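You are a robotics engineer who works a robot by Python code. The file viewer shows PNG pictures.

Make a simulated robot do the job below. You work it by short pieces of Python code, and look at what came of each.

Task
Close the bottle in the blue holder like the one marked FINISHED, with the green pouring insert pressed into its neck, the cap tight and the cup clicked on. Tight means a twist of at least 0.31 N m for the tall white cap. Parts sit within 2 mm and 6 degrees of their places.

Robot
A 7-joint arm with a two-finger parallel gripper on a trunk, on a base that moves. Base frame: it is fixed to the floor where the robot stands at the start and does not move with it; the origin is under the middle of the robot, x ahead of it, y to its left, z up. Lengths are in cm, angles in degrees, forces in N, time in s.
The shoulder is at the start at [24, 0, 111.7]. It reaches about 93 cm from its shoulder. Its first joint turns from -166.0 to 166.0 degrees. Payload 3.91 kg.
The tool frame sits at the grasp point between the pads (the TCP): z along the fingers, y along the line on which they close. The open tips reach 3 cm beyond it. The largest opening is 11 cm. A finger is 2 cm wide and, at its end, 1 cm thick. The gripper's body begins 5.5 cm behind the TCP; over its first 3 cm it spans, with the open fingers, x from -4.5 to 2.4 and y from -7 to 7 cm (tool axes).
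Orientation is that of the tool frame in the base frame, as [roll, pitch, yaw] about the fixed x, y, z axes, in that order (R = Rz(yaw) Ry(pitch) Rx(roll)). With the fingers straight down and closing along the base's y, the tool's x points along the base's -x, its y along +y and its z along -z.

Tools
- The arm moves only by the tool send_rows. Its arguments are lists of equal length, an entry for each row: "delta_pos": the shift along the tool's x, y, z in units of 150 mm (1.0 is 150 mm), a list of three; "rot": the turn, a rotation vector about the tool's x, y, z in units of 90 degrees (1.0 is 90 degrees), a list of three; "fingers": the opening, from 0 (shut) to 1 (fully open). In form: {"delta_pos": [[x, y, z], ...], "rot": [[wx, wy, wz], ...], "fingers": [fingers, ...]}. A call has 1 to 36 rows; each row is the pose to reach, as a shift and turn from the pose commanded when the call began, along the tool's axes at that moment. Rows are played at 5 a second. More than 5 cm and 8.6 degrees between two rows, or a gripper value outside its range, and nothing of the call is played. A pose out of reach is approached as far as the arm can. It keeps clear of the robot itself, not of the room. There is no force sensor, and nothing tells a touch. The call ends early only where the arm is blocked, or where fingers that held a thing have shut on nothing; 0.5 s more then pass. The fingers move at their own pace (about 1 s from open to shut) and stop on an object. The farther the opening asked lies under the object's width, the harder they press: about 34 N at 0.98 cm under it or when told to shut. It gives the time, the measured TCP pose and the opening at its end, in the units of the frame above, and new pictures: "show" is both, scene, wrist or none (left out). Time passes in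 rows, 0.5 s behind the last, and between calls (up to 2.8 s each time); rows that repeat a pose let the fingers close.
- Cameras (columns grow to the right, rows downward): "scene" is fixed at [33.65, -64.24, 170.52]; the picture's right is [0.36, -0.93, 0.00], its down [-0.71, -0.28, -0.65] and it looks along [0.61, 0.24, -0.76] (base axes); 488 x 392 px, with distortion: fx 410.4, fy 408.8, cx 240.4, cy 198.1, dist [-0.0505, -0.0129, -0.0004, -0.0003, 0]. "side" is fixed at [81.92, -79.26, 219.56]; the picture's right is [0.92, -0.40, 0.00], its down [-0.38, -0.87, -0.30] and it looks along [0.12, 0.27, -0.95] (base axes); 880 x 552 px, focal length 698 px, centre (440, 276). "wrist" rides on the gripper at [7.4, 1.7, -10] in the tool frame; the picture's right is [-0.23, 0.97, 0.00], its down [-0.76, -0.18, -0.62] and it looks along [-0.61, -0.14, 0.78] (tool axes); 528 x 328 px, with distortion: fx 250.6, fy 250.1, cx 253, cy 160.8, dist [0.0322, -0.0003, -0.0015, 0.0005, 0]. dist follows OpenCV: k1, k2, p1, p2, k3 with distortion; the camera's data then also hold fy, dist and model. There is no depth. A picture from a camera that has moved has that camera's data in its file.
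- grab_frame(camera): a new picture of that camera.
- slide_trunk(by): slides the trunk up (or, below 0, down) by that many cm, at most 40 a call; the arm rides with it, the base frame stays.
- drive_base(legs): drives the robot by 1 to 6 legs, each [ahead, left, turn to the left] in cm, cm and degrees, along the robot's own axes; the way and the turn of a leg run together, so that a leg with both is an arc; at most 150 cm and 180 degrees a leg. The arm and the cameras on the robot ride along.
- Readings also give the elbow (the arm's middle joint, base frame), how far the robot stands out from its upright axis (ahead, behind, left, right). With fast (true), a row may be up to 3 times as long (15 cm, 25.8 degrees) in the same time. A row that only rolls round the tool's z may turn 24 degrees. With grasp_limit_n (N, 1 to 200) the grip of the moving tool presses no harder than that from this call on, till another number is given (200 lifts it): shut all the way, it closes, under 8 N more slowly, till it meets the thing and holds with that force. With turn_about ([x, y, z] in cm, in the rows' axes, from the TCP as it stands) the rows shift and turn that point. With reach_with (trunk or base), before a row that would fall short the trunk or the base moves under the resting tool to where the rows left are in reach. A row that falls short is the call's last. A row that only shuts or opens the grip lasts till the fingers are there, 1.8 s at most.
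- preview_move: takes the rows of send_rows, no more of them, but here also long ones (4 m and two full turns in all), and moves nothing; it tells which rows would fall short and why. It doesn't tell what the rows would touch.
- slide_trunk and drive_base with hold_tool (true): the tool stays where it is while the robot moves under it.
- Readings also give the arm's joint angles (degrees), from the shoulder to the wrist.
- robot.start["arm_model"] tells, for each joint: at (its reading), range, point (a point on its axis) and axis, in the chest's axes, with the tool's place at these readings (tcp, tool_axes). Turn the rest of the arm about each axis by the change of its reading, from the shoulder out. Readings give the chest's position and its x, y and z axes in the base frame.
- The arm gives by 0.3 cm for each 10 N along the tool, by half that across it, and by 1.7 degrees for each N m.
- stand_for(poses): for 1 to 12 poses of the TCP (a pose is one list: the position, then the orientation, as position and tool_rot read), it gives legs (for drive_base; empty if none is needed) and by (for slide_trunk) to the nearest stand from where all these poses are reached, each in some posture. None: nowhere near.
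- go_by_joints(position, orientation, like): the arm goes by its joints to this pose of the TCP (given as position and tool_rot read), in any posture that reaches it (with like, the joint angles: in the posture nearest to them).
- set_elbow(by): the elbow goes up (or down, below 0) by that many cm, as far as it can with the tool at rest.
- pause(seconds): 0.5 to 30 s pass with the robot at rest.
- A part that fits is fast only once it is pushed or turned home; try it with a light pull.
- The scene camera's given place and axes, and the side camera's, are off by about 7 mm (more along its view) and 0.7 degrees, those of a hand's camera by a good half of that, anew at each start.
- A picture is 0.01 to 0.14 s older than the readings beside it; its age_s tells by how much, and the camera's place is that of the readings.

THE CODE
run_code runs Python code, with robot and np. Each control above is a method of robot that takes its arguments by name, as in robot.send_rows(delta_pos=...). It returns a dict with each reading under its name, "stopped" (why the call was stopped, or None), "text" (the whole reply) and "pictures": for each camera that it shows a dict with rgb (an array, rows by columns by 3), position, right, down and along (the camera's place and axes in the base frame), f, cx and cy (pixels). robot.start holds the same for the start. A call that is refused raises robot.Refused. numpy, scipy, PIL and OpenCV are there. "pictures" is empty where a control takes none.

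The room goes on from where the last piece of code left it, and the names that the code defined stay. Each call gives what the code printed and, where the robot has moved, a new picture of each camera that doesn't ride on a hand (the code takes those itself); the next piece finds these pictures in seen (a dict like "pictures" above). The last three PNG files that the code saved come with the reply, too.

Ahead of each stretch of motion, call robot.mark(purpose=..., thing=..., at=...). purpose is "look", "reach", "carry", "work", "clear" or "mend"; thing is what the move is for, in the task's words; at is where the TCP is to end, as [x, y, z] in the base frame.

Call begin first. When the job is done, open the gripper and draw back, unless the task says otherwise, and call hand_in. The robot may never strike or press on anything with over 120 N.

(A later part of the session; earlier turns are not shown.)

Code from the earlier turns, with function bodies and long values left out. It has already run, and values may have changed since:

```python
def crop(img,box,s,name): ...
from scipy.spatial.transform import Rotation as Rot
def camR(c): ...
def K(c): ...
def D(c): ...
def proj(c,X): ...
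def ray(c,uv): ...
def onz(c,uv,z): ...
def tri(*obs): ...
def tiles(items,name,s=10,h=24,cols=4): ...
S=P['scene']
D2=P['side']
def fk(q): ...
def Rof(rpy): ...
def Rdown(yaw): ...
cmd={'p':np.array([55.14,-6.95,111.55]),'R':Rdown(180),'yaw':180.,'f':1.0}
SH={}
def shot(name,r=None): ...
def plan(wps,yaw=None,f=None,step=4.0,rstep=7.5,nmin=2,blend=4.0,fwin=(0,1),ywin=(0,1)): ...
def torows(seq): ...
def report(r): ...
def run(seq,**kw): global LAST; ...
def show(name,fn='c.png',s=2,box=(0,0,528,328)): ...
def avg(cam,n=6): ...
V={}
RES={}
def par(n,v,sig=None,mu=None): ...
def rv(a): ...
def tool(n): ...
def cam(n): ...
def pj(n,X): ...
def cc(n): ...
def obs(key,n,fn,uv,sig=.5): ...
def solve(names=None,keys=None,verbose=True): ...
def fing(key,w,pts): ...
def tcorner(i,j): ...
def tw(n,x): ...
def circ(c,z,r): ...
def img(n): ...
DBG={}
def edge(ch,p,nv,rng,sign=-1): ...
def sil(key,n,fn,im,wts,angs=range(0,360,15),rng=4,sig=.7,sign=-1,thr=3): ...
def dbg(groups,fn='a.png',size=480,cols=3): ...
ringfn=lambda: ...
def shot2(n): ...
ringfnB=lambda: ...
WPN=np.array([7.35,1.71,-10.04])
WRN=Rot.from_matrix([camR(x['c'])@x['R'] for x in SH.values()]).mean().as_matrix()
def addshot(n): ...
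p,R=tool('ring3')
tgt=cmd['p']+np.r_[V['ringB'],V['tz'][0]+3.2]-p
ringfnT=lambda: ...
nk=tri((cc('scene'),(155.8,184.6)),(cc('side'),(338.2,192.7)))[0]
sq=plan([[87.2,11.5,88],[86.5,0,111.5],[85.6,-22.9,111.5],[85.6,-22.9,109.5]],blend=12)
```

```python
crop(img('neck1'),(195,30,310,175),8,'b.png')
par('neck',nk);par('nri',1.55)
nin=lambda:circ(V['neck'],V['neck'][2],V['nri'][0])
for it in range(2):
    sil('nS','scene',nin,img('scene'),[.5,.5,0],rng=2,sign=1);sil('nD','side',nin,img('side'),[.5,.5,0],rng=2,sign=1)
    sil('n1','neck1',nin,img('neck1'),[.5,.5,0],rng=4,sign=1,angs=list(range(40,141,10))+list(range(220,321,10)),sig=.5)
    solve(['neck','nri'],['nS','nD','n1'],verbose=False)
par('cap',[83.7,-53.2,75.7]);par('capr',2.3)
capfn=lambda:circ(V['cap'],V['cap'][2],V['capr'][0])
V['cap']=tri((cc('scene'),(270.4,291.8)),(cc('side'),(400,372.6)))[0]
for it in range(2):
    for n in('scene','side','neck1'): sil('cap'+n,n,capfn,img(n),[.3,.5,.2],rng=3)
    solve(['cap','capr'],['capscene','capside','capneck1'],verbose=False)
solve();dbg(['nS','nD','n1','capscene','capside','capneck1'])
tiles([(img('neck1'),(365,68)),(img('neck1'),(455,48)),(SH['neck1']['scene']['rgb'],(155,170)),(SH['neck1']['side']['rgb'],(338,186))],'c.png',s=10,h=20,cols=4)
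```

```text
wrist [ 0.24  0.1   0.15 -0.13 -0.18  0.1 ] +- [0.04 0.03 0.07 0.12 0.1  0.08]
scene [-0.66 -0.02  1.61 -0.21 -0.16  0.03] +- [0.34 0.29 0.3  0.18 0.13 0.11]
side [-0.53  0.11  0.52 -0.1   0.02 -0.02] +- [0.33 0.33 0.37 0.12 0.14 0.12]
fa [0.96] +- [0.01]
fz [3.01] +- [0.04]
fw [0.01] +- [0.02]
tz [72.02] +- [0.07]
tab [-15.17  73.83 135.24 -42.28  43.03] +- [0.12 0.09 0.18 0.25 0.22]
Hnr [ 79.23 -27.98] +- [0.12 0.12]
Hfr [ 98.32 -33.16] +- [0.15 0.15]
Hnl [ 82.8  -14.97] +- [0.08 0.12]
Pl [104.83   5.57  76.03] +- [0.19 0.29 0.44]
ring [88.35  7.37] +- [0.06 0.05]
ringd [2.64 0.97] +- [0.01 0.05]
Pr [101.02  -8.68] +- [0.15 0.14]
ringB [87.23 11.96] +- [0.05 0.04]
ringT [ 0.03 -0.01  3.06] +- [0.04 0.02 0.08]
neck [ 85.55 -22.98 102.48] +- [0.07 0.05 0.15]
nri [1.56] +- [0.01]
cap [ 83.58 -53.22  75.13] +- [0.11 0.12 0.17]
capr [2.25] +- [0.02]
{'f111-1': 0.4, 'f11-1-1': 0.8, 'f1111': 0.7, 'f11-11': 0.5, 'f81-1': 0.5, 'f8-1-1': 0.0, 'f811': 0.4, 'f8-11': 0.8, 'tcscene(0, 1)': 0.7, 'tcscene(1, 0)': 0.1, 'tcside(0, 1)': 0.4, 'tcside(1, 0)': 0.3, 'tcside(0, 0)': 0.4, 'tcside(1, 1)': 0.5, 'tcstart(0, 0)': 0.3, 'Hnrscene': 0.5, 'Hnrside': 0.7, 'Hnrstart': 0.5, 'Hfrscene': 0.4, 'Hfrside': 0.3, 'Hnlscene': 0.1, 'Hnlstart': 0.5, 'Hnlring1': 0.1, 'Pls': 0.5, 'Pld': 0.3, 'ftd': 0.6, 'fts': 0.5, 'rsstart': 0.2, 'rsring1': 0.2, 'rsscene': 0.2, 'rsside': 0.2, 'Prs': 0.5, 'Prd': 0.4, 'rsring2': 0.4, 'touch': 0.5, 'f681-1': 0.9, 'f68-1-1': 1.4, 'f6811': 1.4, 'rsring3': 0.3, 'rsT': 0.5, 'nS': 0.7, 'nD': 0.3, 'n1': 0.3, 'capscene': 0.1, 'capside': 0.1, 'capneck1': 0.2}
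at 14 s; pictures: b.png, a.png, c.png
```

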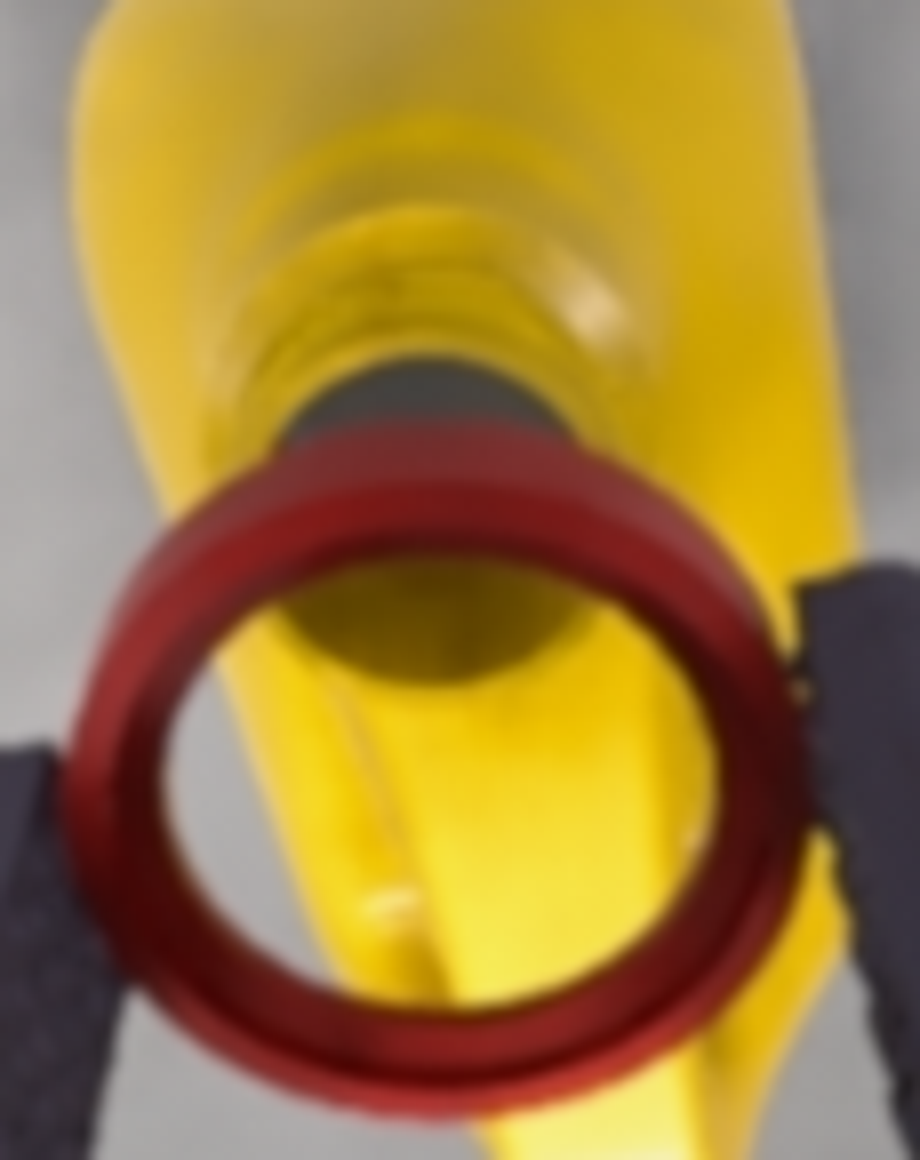

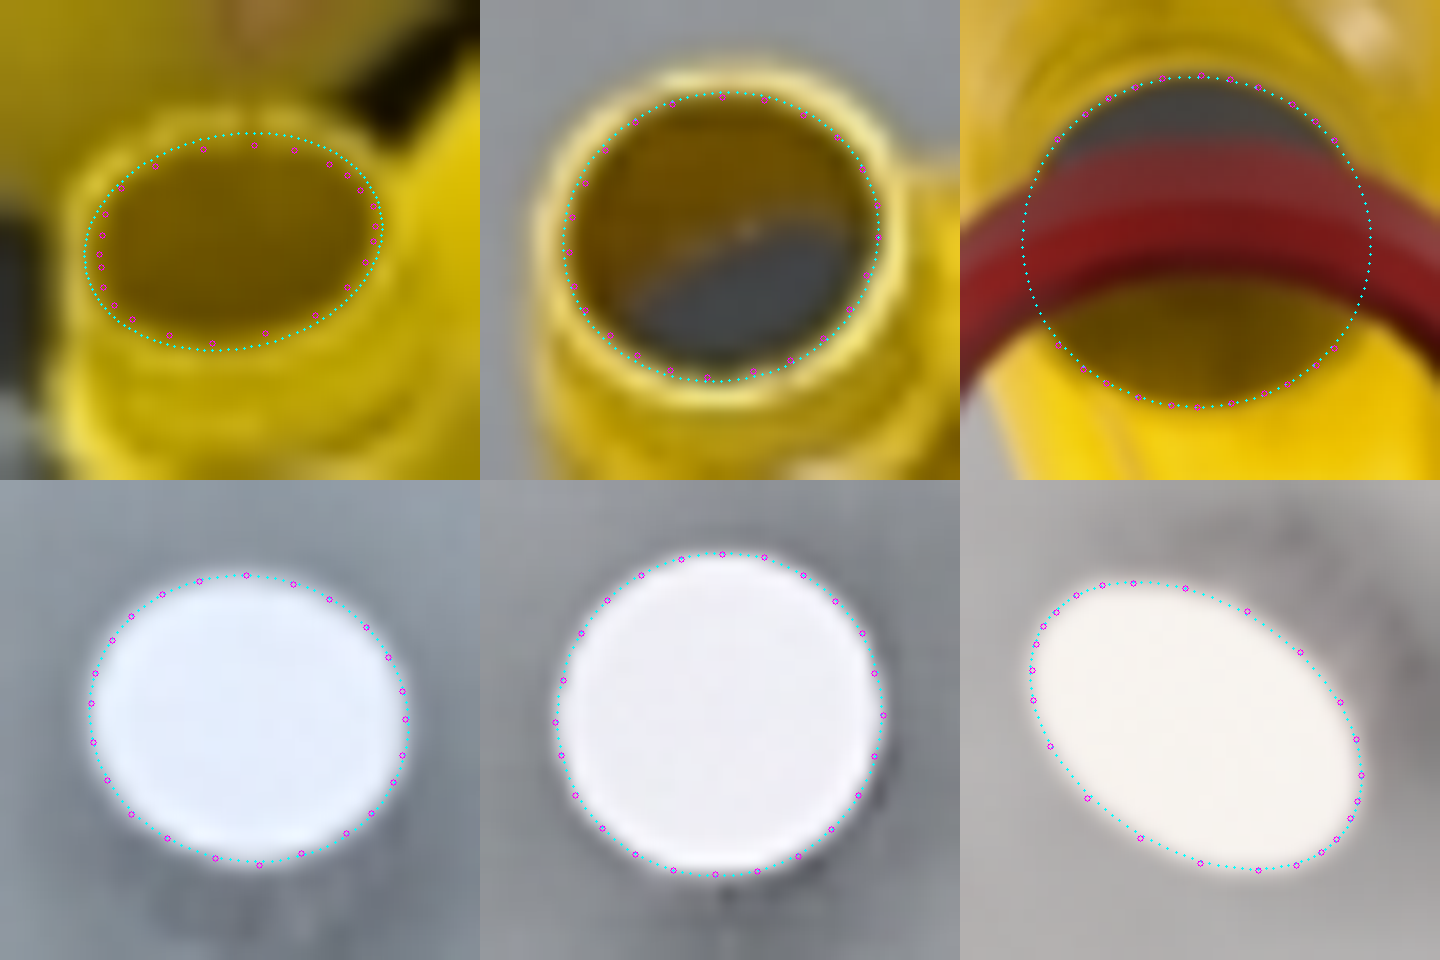

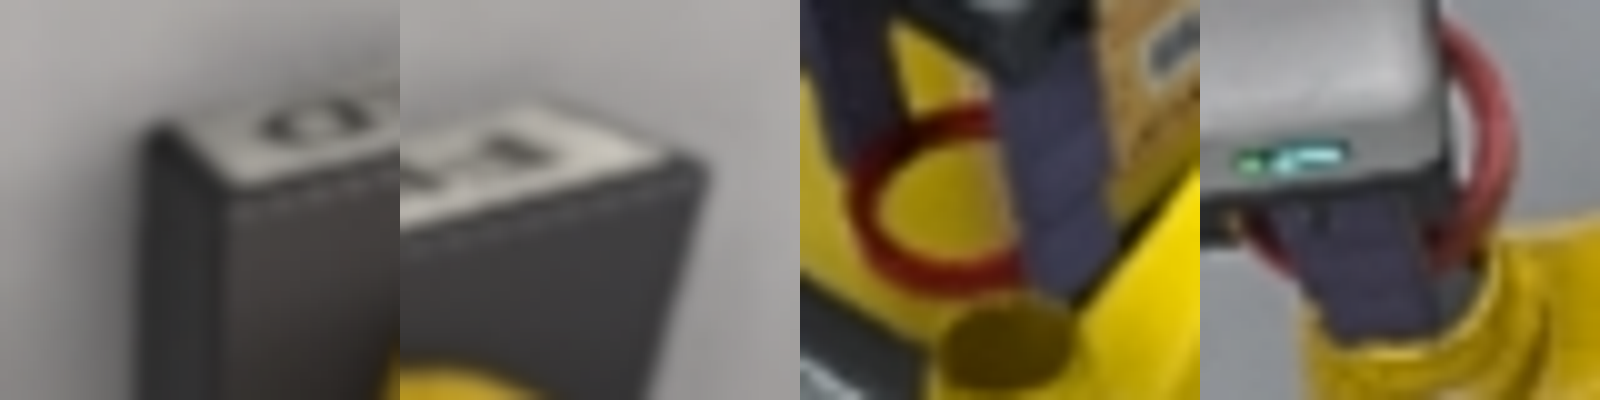

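```python
obs('Prn1','neck1',lambda:np.r_[V['Pr'],V['tz'][0]],(359,60.7),.7);obs('Pln1','neck1',lambda:V['Pl'],(466.3,44.4),.7)
sil('rh_s','scene',lambda:tw('neck1',ringfnT()),SH['neck1']['scene']['rgb'],[.5,-1,0],rng=2.5,angs=range(80,200,15))
sil('rh_d','side',lambda:tw('neck1',ringfnT()),SH['neck1']['side']['rgb'],[.5,-1,0],rng=2.5,angs=range(-45,30,15))
solve(verbose=False);print(V['neck'],V['ringT'],V['tz'])
def aim(n,tp,goal):
    return cmd['p']+np.array(goal)-tw(n,tp)
tgt=aim('neck1',V['ringT'],V['neck']+[0,0,.55]);print(tgt)
run(plan([tgt],step=1.3));shot2('neck2')
crop(img('neck2'),(195,50,310,180),8,'b.png')
```

```text
[ 85.59598539 -22.96778413 102.3170557 ] [ 0.03022411 -0.01505265  3.05133269] [72.00350533]
[ 85.546681   -23.03414874 105.7844901 ]
t 14.7 stopped None pos [85.57, -23.1, 105.87] err [ 0.02 -0.07  0.09] roterr [-0.07  0.12  0.1 ] w 5.35 
  q [48.2, 103.6, -89.2, 54.1, -79.3, 98.7, -157.4] elbow [49.94, -23.88, 120.49] chest [13.98, 0.05, 111.79]
cam in tool [ 7.53  1.83 -9.99] in cmd [  7.47   1.77 -10.09]
at 15 s; pictures: scene, side, c.png, b.png
```

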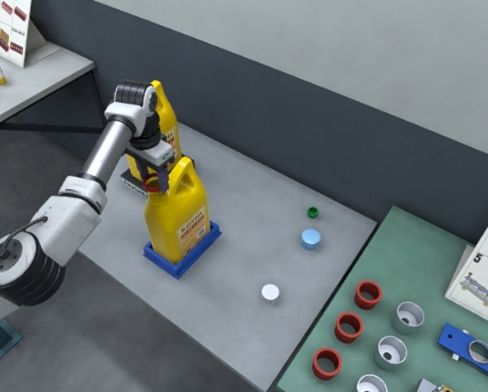

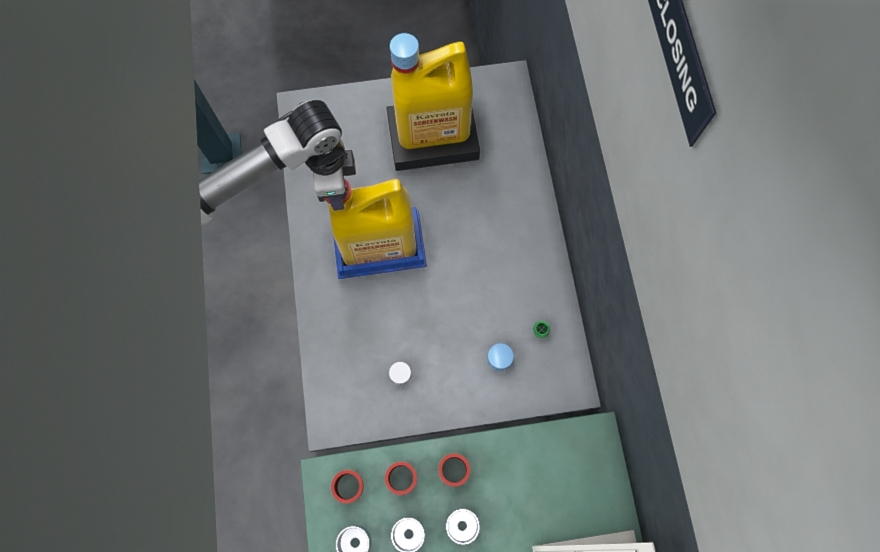

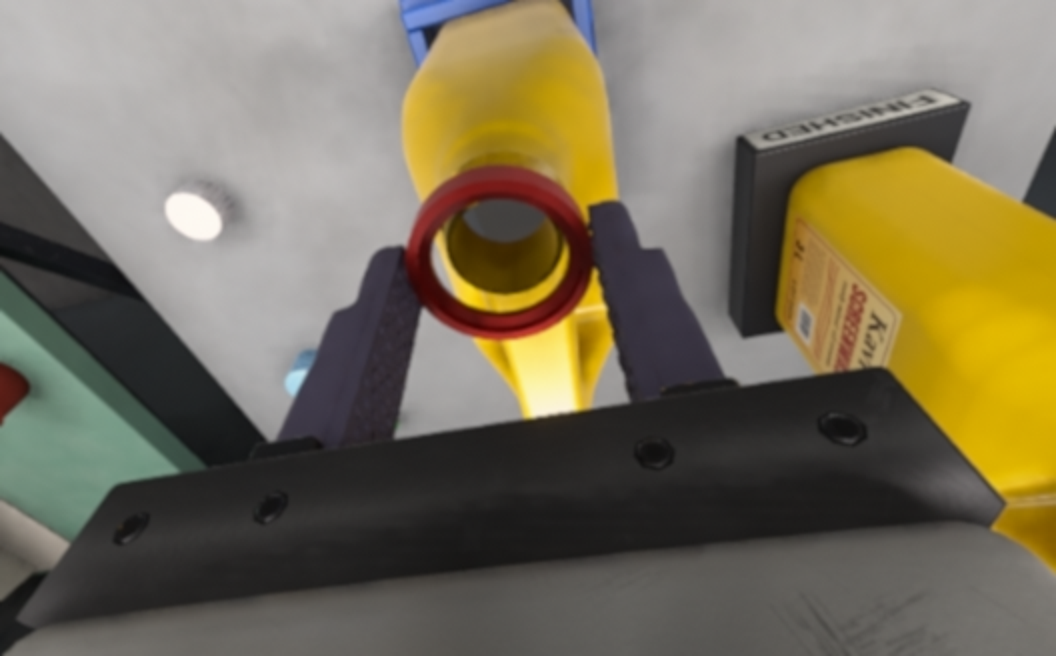

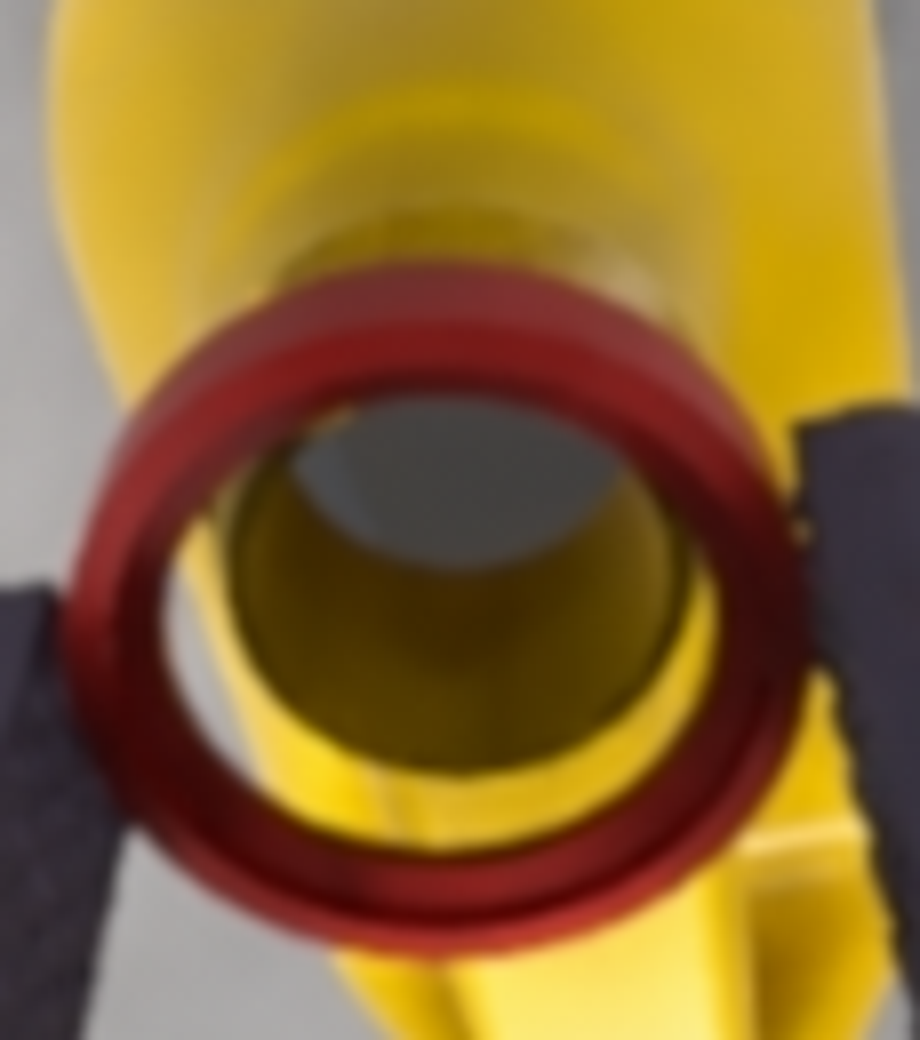

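```python
par('nro',1.78)
nout=lambda:circ(V['neck'],V['neck'][2],V['nro'][0])
sil('n2','neck2',nout,img('neck2'),[.5,.5,0],rng=4,sign=1,angs=range(0,191,10),sig=.5)
sil('nDo','side',nout,img('side'),[.5,.5,0],rng=1.5,sign=-1,sig=1.)
sil('capneck2','neck2',capfn,img('neck2'),[.3,.5,.2],rng=3)
par('fl',[-1.9,2.3],[1,.5])
flfn=lambda:circ(V['neck'],V['neck'][2]+V['fl'][0],V['fl'][1])
def man(key,n,fn,im,pts,sig=.7):
    E=np.array(pts,float);pp=pj(n,fn());c=pp.mean(0)
    def r():
        pp=pj(n,fn());out=[]
        for e in E:
            i=np.argmin(((pp-e)**2).sum(1));t=pp[(i+1)%len(pp)]-pp[i-1];t/=np.linalg.norm(t);nv=np.array([t[1],-t[0]])
            if nv@(pp[i]-c)<0:nv=-nv
            out.append(nv@(pp[i]-e))
        return np.array(out)/sig
    RES[key]=r;DBG[key]=(n,fn,im,E)
man('fl1','neck1',flfn,img('neck1'),[(195+x/8,30+y/8) for x,y in [(430,202),(330,225),(250,290),(205,420),(530,222),(620,285)]])
man('fl2','neck2',flfn,img('neck2'),[(195+x/8,50+y/8) for x,y in [(460,200),(350,228),(280,275),(570,222)]])
man('flD','side',flfn,img('side'),[(315+x/10,173+(y-480)/10) for x,y in [(375,715),(345,795),(275,835),(190,825),(355,665)]])
man('flS','scene',flfn,img('scene'),[(132+x/10,166+y/10) for x,y in [(240,320),(300,298),(175,298),(333,240)]])
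par('rin',[2.05,.2])
rinfn=lambda:circ(V['ringT'],V['ringT'][2]-V['rin'][1],V['rin'][0])
sil('rin','tool',rinfn,img('neck1'),[0,1,0],rng=4,sign=1,angs=range(-10,191,10))
solve(verbose=False)
for k in['neck','nri','nro','fl','ringT','ringd','rin','tz','wrist']:print(k,V[k].round(2))
print('ring bottom',tw('neck2',V['ringT']))
dbg([['n2','fl2'],['n1','fl1'],['nD','nDo','flD'],['nS','flS'],'rin'])
```

```text
Traceback (most recent call last):
  File "code17", line 25, in <module>
    sil('rin','tool',rinfn,img('neck1'),[0,1,0],rng=4,sign=1,angs=range(-10,191,10))
    ~~~^^^^^^^^^^^^^^^^^^^^^^^^^^^^^^^^^^^^^^^^^^^^^^^^^^^^^^^^^^^^^^^^^^^^^^^^^^^^^
  File "code8", line 80, in sil
    E=np.array(E);N=np.array(N);h=(E*N).sum(1)
                                  ~~~~~~~~~^^^
numpy.exceptions.AxisError: axis 1 is out of bounds for array of dimension 1
at 15 s; pictures: none, as the robot has not moved
```

```python
print(pj('tool',rinfn()).min(0),pj('tool',rinfn()).max(0),V['ringT'])
par('rin',[2.0,.2],[1,.5])
man('rin','tool',rinfn,img('neck1'),[(195+x/8,30+y/8) for x,y in [(163,780),(718,780),(440,1010),(240,935),(640,935),(200,670)]])
solve(verbose=False)
for k in['neck','nri','nro','fl','ringT','ringd','rin','tz','wrist']:print(k,V[k].round(2))
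print('ring bottom',tw('neck2',V['ringT']))
dbg([['n2','fl2'],['n1','fl1'],['nD','nDo','flD'],['nS','flS'],'rin'])
```

```text
[215.0789421   94.94760067] [284.86499211 155.5148328 ] [ 0.03022411 -0.01505265  3.05133269]
neck [ 85.65 -22.98 102.21]
nri [1.59]
nro [1.82]
fl [-2.    2.28]
ringT [ 0.02 -0.02  3.07]
ringd [2.65 0.96]
rin [2.   0.37]
tz [71.99]
wrist [ 0.25  0.1   0.09 -0.2  -0.2   0.08]
ring bottom [ 85.44843387 -23.02173506 102.81228896]
at 15 s; pictures: a.png
```

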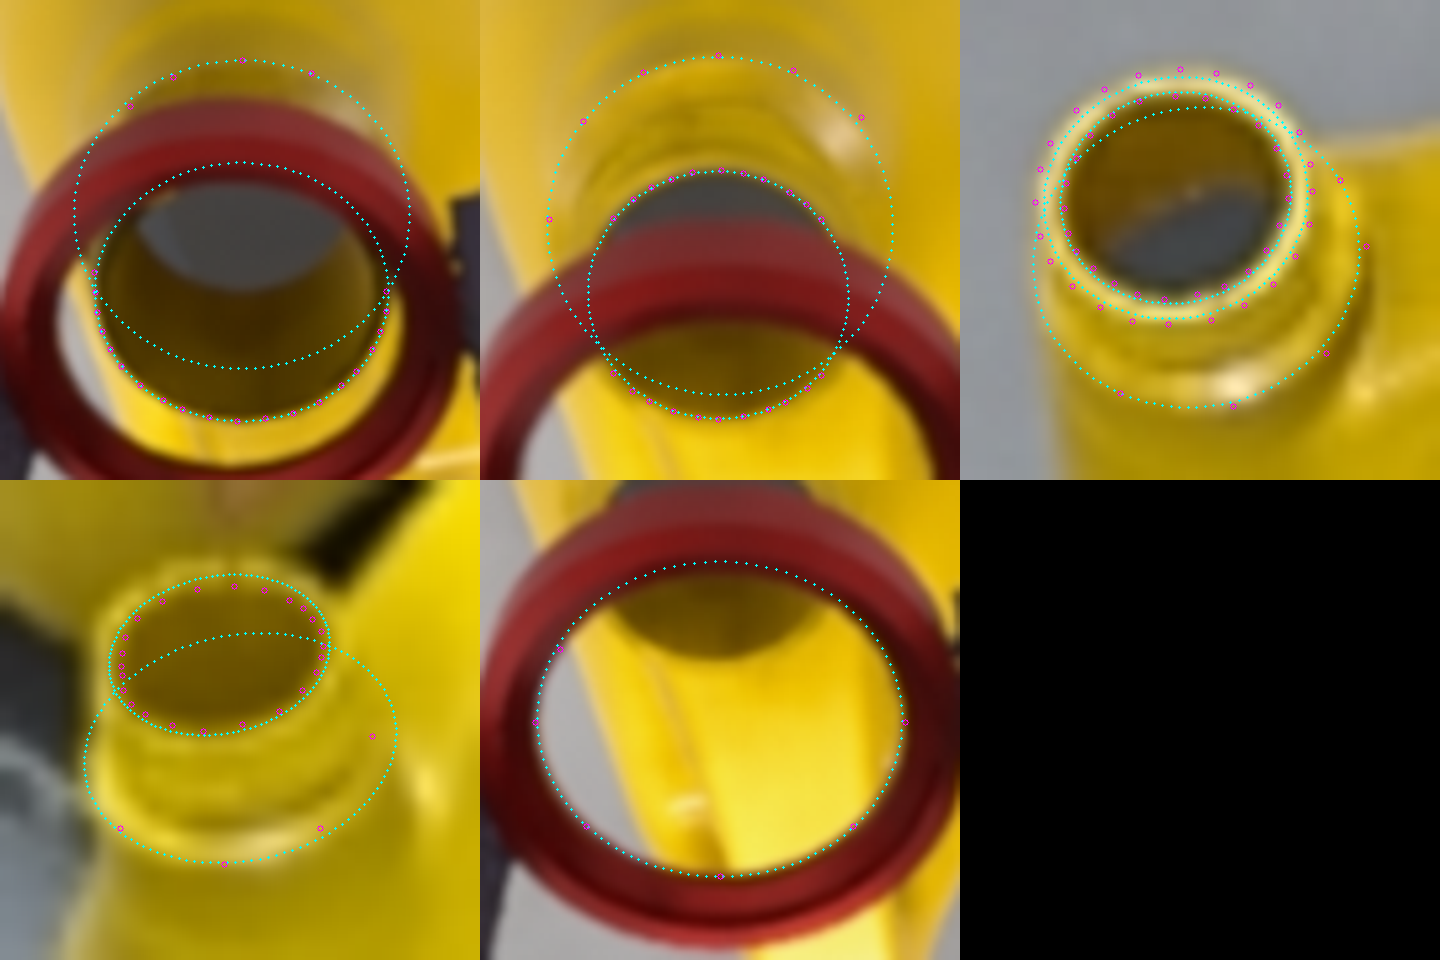

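```python
p0=cmd['p'].copy();d=np.array([.17,.04,0])
run([(p0+d+[0,0,-z],164,0) for z in(.15,.5,.95,1.35)]);shot2('neck3')
crop(img('neck3'),(195,50,310,180),8,'b.png')
```

```text
t 15.8 stopped None pos [85.68, -23.04, 104.49] err [-0.04 -0.05  0.06] roterr [-0.07  0.12  0.1 ] w 5.35 
  q [48.4, 102.7, -89.7, 54.7, -79.8, 97.7, -157.1] elbow [49.85, -23.91, 119.36] chest [13.98, 0.05, 111.79]
cam in tool [  7.35   1.75 -10.13] in cmd [  7.36   1.7  -10.2 ]
at 16 s; pictures: scene, side, c.png, b.png
```

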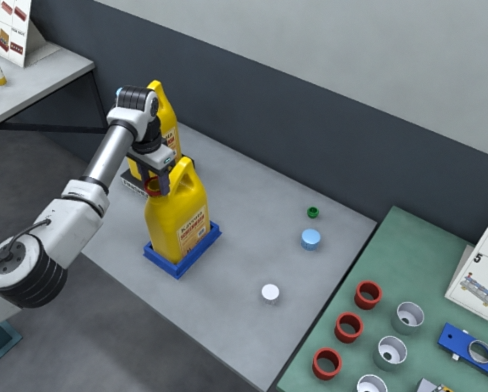

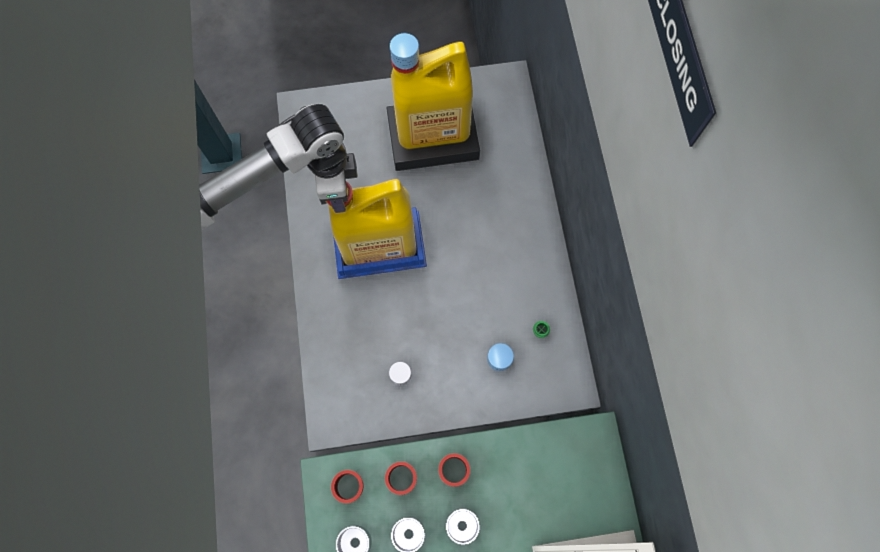

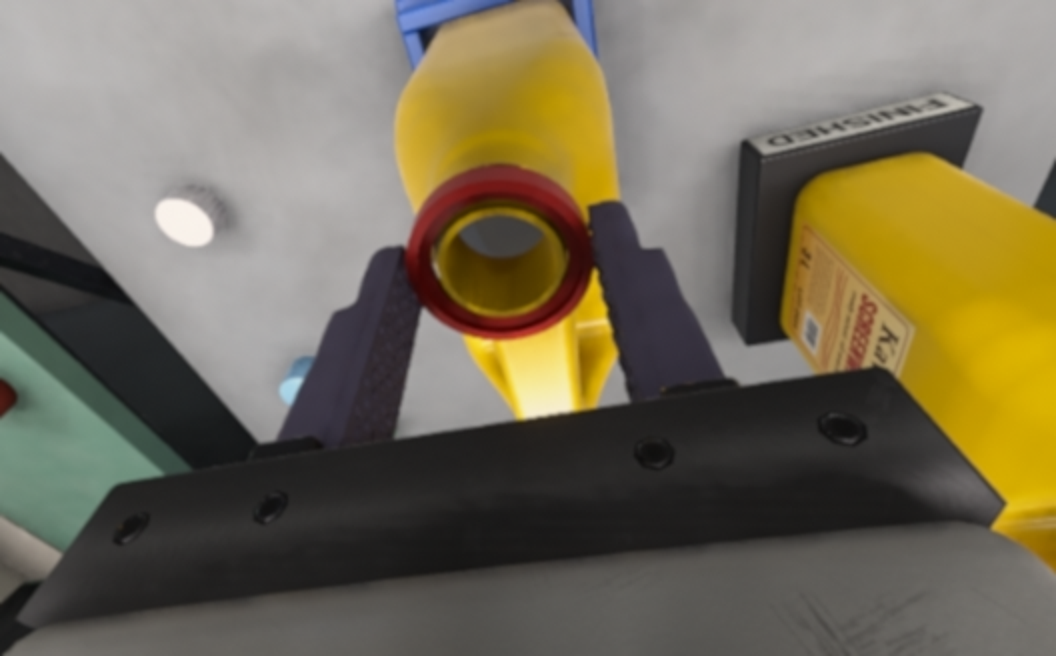

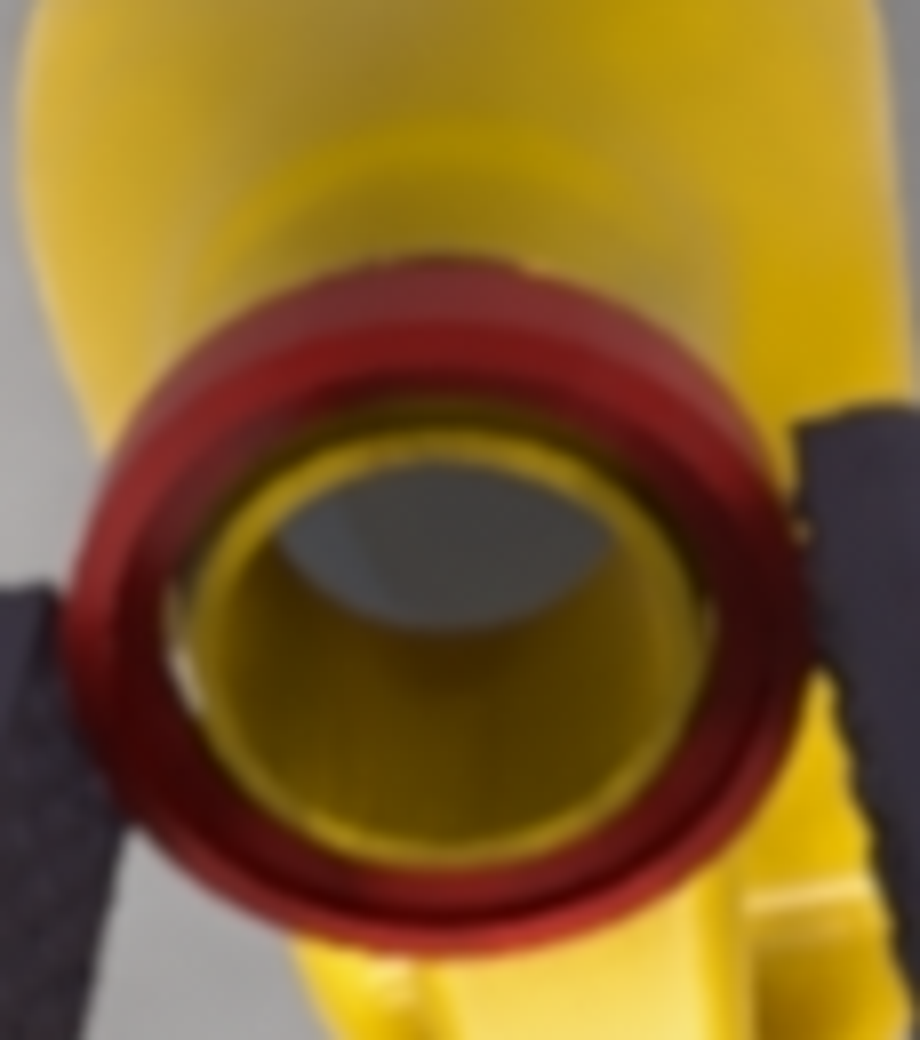

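```python
robot.mark(purpose='work',thing='red ring',at=[85.73,-22.95,102.9])
p0=cmd['p'].copy();d=np.array([.01,.04,0])
run([(p0+d+[0,0,-z],164,0) for z in(.4,.85,1.25,1.5)]);shot2('neck4')
crop(img('neck4'),(195,50,310,180),8,'b.png')
tiles([(SH['neck4']['scene']['rgb'],(156,190)),(S['rgb'],(130,105)),(SH['neck4']['side']['rgb'],(338,196))],'a.png',s=12,h=20,cols=3)
```

```text
t 16.9 stopped None pos [85.74, -23.08, 102.97] err [ 0.01 -0.13  0.04] roterr [-0.07  0.12  0.1 ] w 5.35 
  q [48.8, 101.5, -90.2, 55.9, -80.3, 96.5, -156.5] elbow [50.07, -24.24, 119.15] chest [13.98, 0.05, 111.79]
cam in tool [  7.36   1.82 -10.04] in cmd [  7.3    1.71 -10.09]
at 17 s; pictures: scene, side, c.png, b.png, a.png
```

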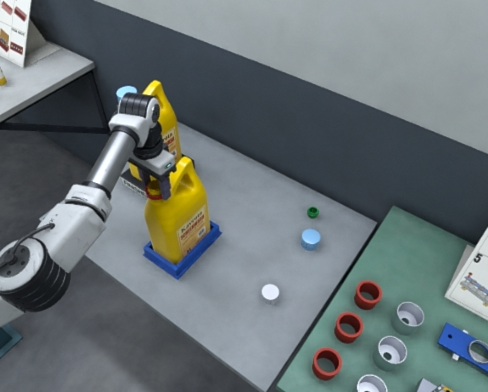

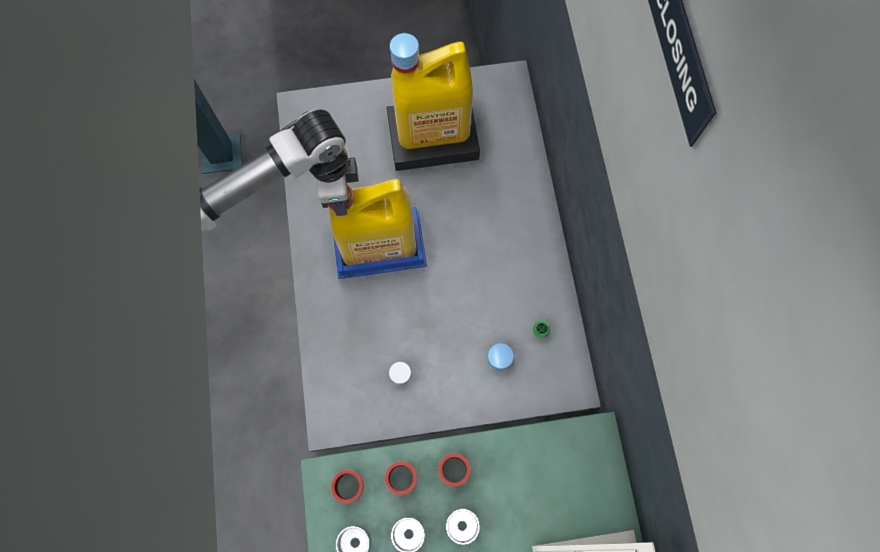

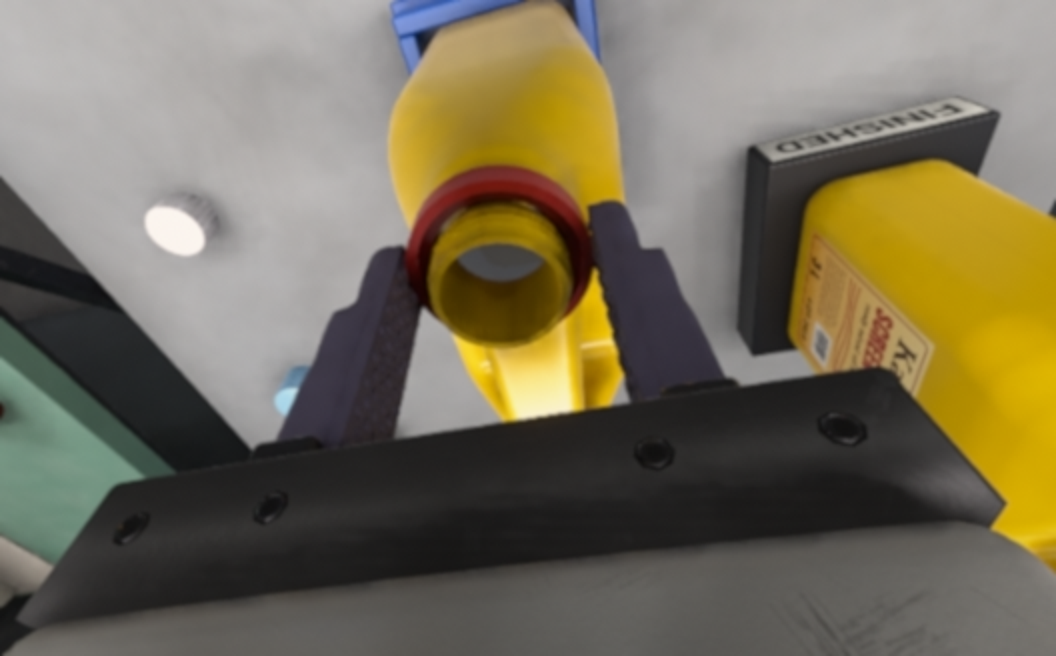

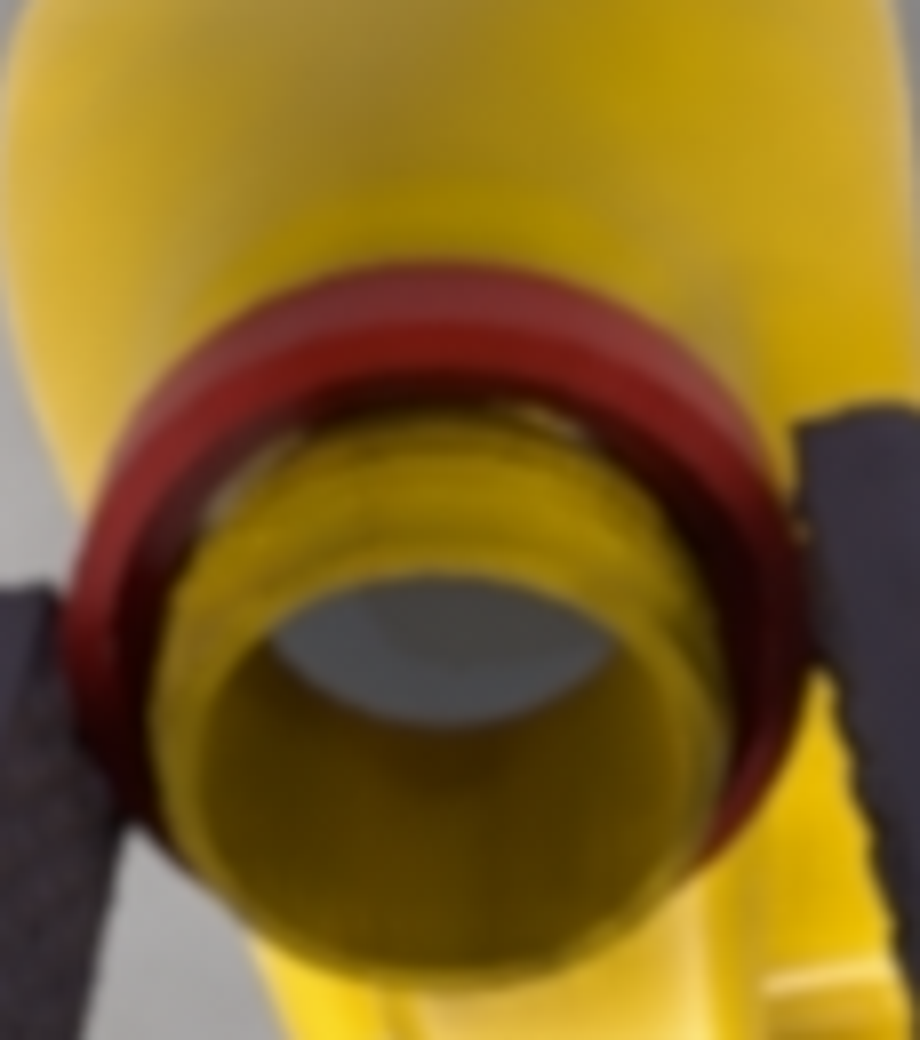

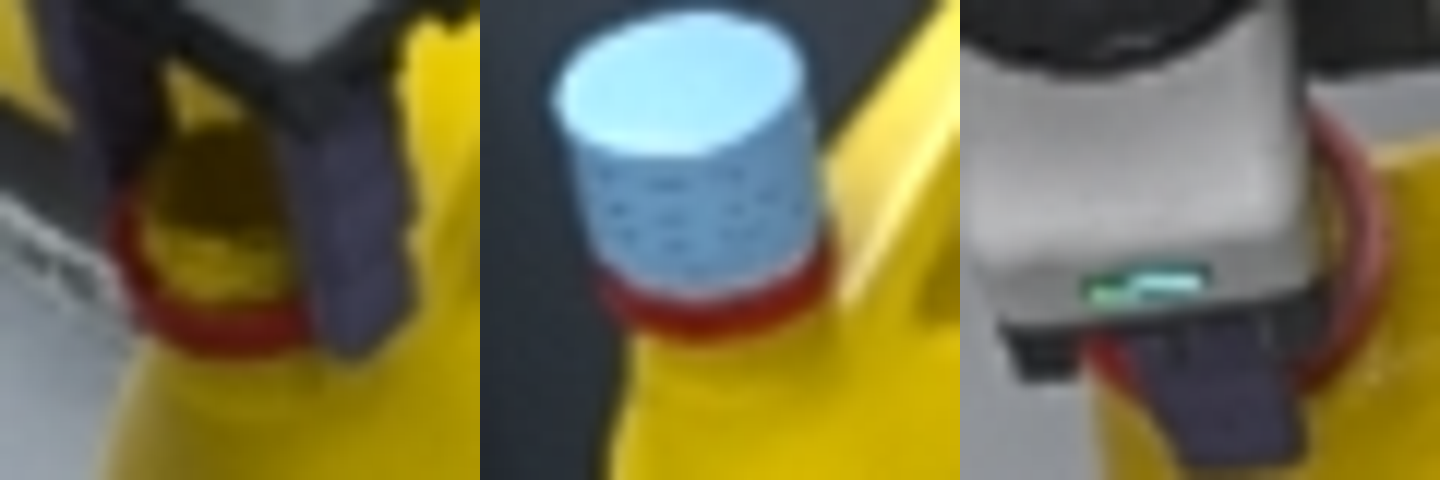

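```python
tiles([(D2['rgb'],(393,190)),(D2['rgb'],(458,52)),(D2['rgb'],(352,246)),(D2['rgb'],(412,117)),(D2['rgb'],(400,240)),(D2['rgb'],(460,111)),
(S['rgb'],(186,163)),(S['rgb'],(156,86)),(S['rgb'],(180,232)),(S['rgb'],(151,145)),(S['rgb'],(204,207)),(S['rgb'],(174,129))],'b.png',s=10,h=12,cols=6)
par('Fc',tri((cc('scene'),(126.8,91.8)),(cc('side'),(404.3,45.2)))[0]);par('Fr',2.65)
Ffn=lambda:circ(V['Fc'],V['Fc'][2],V['Fr'][0])
par('Frz',103.5);Frfn=lambda:circ(V['Fc'],V['Frz'][0],V['ringd'][0])
par('Fcz',104.5);Fcfn=lambda:circ(V['Fc'],V['Fcz'][0],V['Fr'][0])
for it in range(2):
    for n in('scene','side'): sil('F'+n,n,Ffn,img(n),[.3,.5,.2],rng=2.5)
    solve(['Fc','Fr'],['Fscene','Fside'],verbose=False)
man('FrS','scene',Frfn,img('scene'),[(104+(x-480)/10,76+y/10) for x,y in [(720,376),(670,362),(790,360)]])
man('FrD','side',Frfn,img('side'),[(381+(x-480)/10,29+(y-480)/10) for x,y in [(725,922),(640,897),(810,893)]])
man('FcS','scene',Fcfn,img('scene'),[(104+(x-480)/10,76+y/10) for x,y in [(720,342),(670,332),(790,323)]])
man('FcD','side',Fcfn,img('side'),[(381+(x-480)/10,29+(y-480)/10) for x,y in [(722,886),(640,864),(810,856)]])
solve(['Fc','Fr','Frz','Fcz'],['Fscene','Fside','FrS','FrD','FcS','FcD'])
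dbg([['Fscene','FrS','FcS'],['Fside','FrD','FcD']])
```

```text
Fc [107.54  -3.09 108.75] +- [0.05 0.07 0.09]
Fr [2.68] +- [0.02]
Frz [103.72] +- [0.13]
Fcz [104.9] +- [0.13]
{'Fscene': 0.2, 'Fside': 0.1, 'FrS': 0.2, 'FrD': 0.2, 'FcS': 0.3, 'FcD': 0.3}
at 17 s; pictures: b.png, a.png
```

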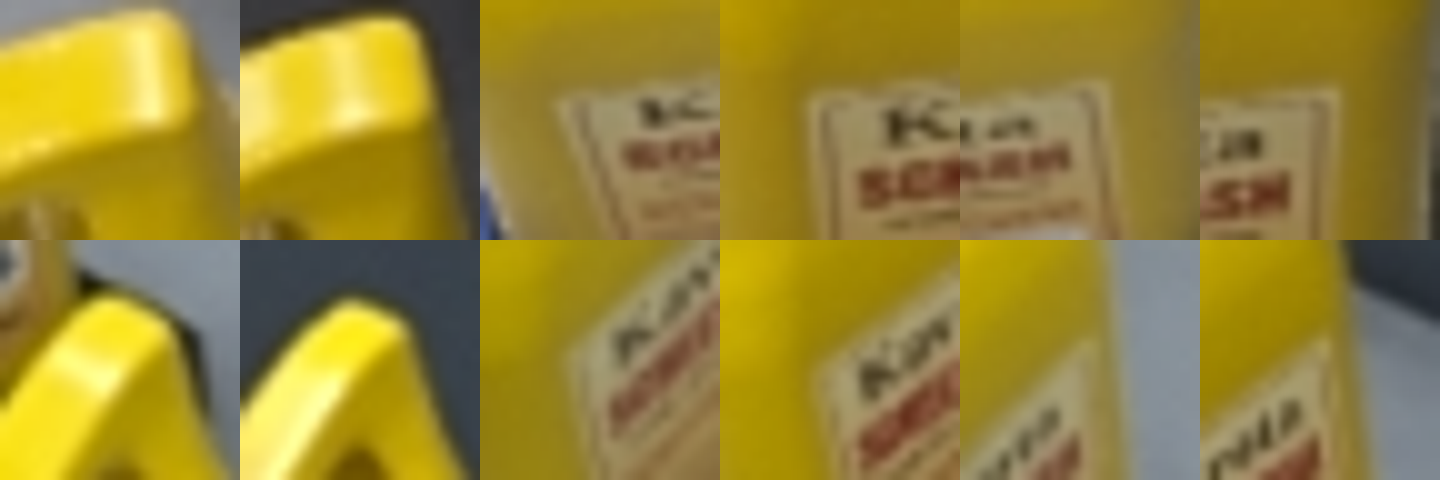

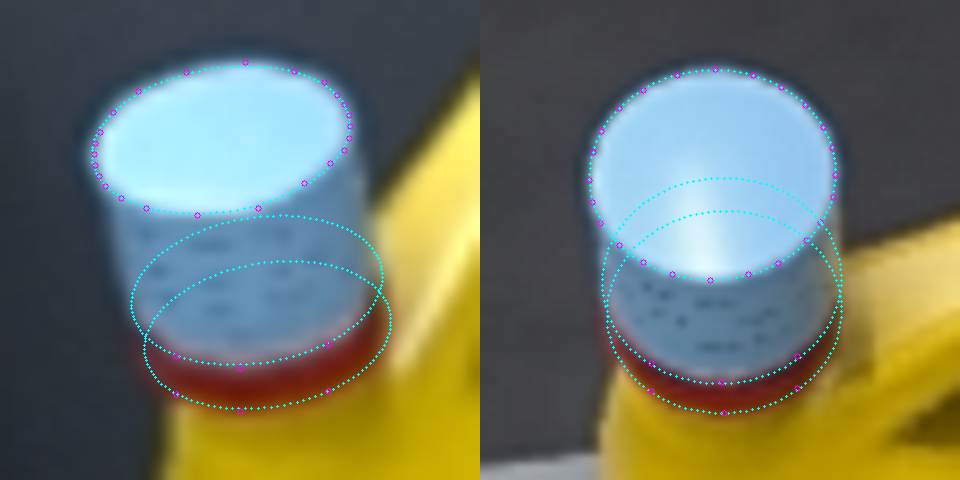

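```python
cs,cd=cc('scene'),cc('side')
for nm,a,b in [('handle mine',(174+16.3,151+8.5),(381+18.7,178+11.5)),('handle fin',(144+16.2,74+8.3),(446+18.3,40+11.2)),
 ('labL mine',(168+8.6,220+11.5),(340+7.8,234+10.0)),('labL fin',(139+9.2,133+12),(400+8.8,105+9.5)),
 ('labR mine',(192+13.2,195+9.7),(388+14.5,228+8.2)),('labR fin',(162+13,117+9.7),(448+13.9,99+8.8))]:
    print(nm,tri((cs,a),(cd,b)))
print(V['Pl'])
for n in('neck3','neck4'):
    sil('cap'+n,n,capfn,img(n),[.3,.5,.2],rng=3)
man('n3','neck3',nin,img('neck3'),[(195+x/8,50+y/8) for x,y in [(445,461),(320,492),(580,497),(221,650),(672,650),(445,842),(300,790),(590,790)]],.5)
man('n4','neck4',nin,img('neck4'),[(195+x/8,50+y/8) for x,y in [(440,572),(300,615),(590,617),(201,790),(684,790)]],.5)
man('n4o','neck4',nout,img('neck4'),[(195+x/8,50+y/8) for x,y in [(445,991),(300,957),(600,950)]],.5)
solve(verbose=False)
for k in['neck','nri','nro','fl','ringT','ringd','rin','tz','wrist','Fc','Frz','Pl']:print(k,V[k].round(2))
print('ring bottom',tw('neck4',V['ringT']))
dbg(['n3',['n4','n4o']])
```

```text
handle mine (array([ 96.26, -26.8 , 102.16]), [0.09, 0.09])
handle fin (array([118.11,  -7.07, 106.15]), [0.06, 0.06])
labL mine (array([ 83.82, -27.59,  88.54]), [0.04, 0.04])
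labL fin (array([105.58,  -7.97,  93.1 ]), [0.11, 0.11])
labR mine (array([ 94.51, -30.54,  88.53]), [0.03, 0.03])
labR fin (array([116.39, -10.8 ,  92.53]), [0.03, 0.03])
[104.82391092   5.34692474  76.16281292]
neck [ 85.68 -22.99 102.21]
nri [1.59]
nro [1.81]
fl [-2.    2.28]
ringT [ 0.02 -0.02  3.07]
ringd [2.65 0.96]
rin [2.   0.37]
tz [71.99]
wrist [ 0.26  0.1   0.09 -0.18 -0.19  0.08]
Fc [107.56  -3.08 108.75]
Frz [103.73]
Pl [104.84   5.33  76.19]
ring bottom [ 85.67195883 -23.02922056  99.90839692]
at 17 s; pictures: a.png
```

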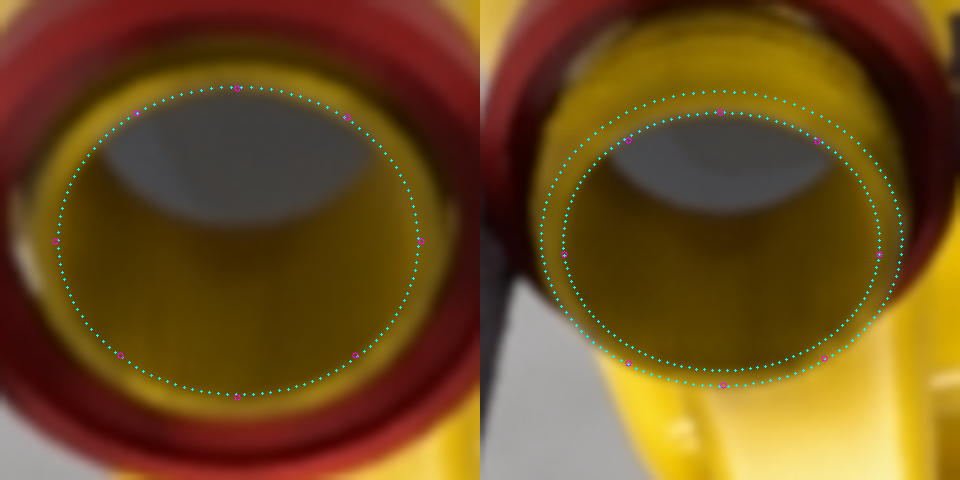

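```python
p0=cmd['p'].copy();d=np.array([.0,.03,0])
run([(p0+d+[0,0,-z],164,0) for z in(.3,.6,.8)]);shot2('neck5')
crop(img('neck5'),(195,60,310,190),8,'b.png')
```

```text
t 17.8 stopped None pos [85.72, -22.95, 102.91] err [-0.01 -0.03  0.78] roterr [ 0.11 -0.34  0.  ] w 5.35 
  q [49.0, 101.3, -90.1, 56.2, -80.4, 96.0, -156.3] elbow [49.86, -24.44, 118.83] chest [13.88, -0.04, 111.79]
cam in tool [  7.33   1.6  -10.07] in cmd [  7.38   1.54 -10.82]
at 18 s; pictures: scene, side, c.png, b.png
```

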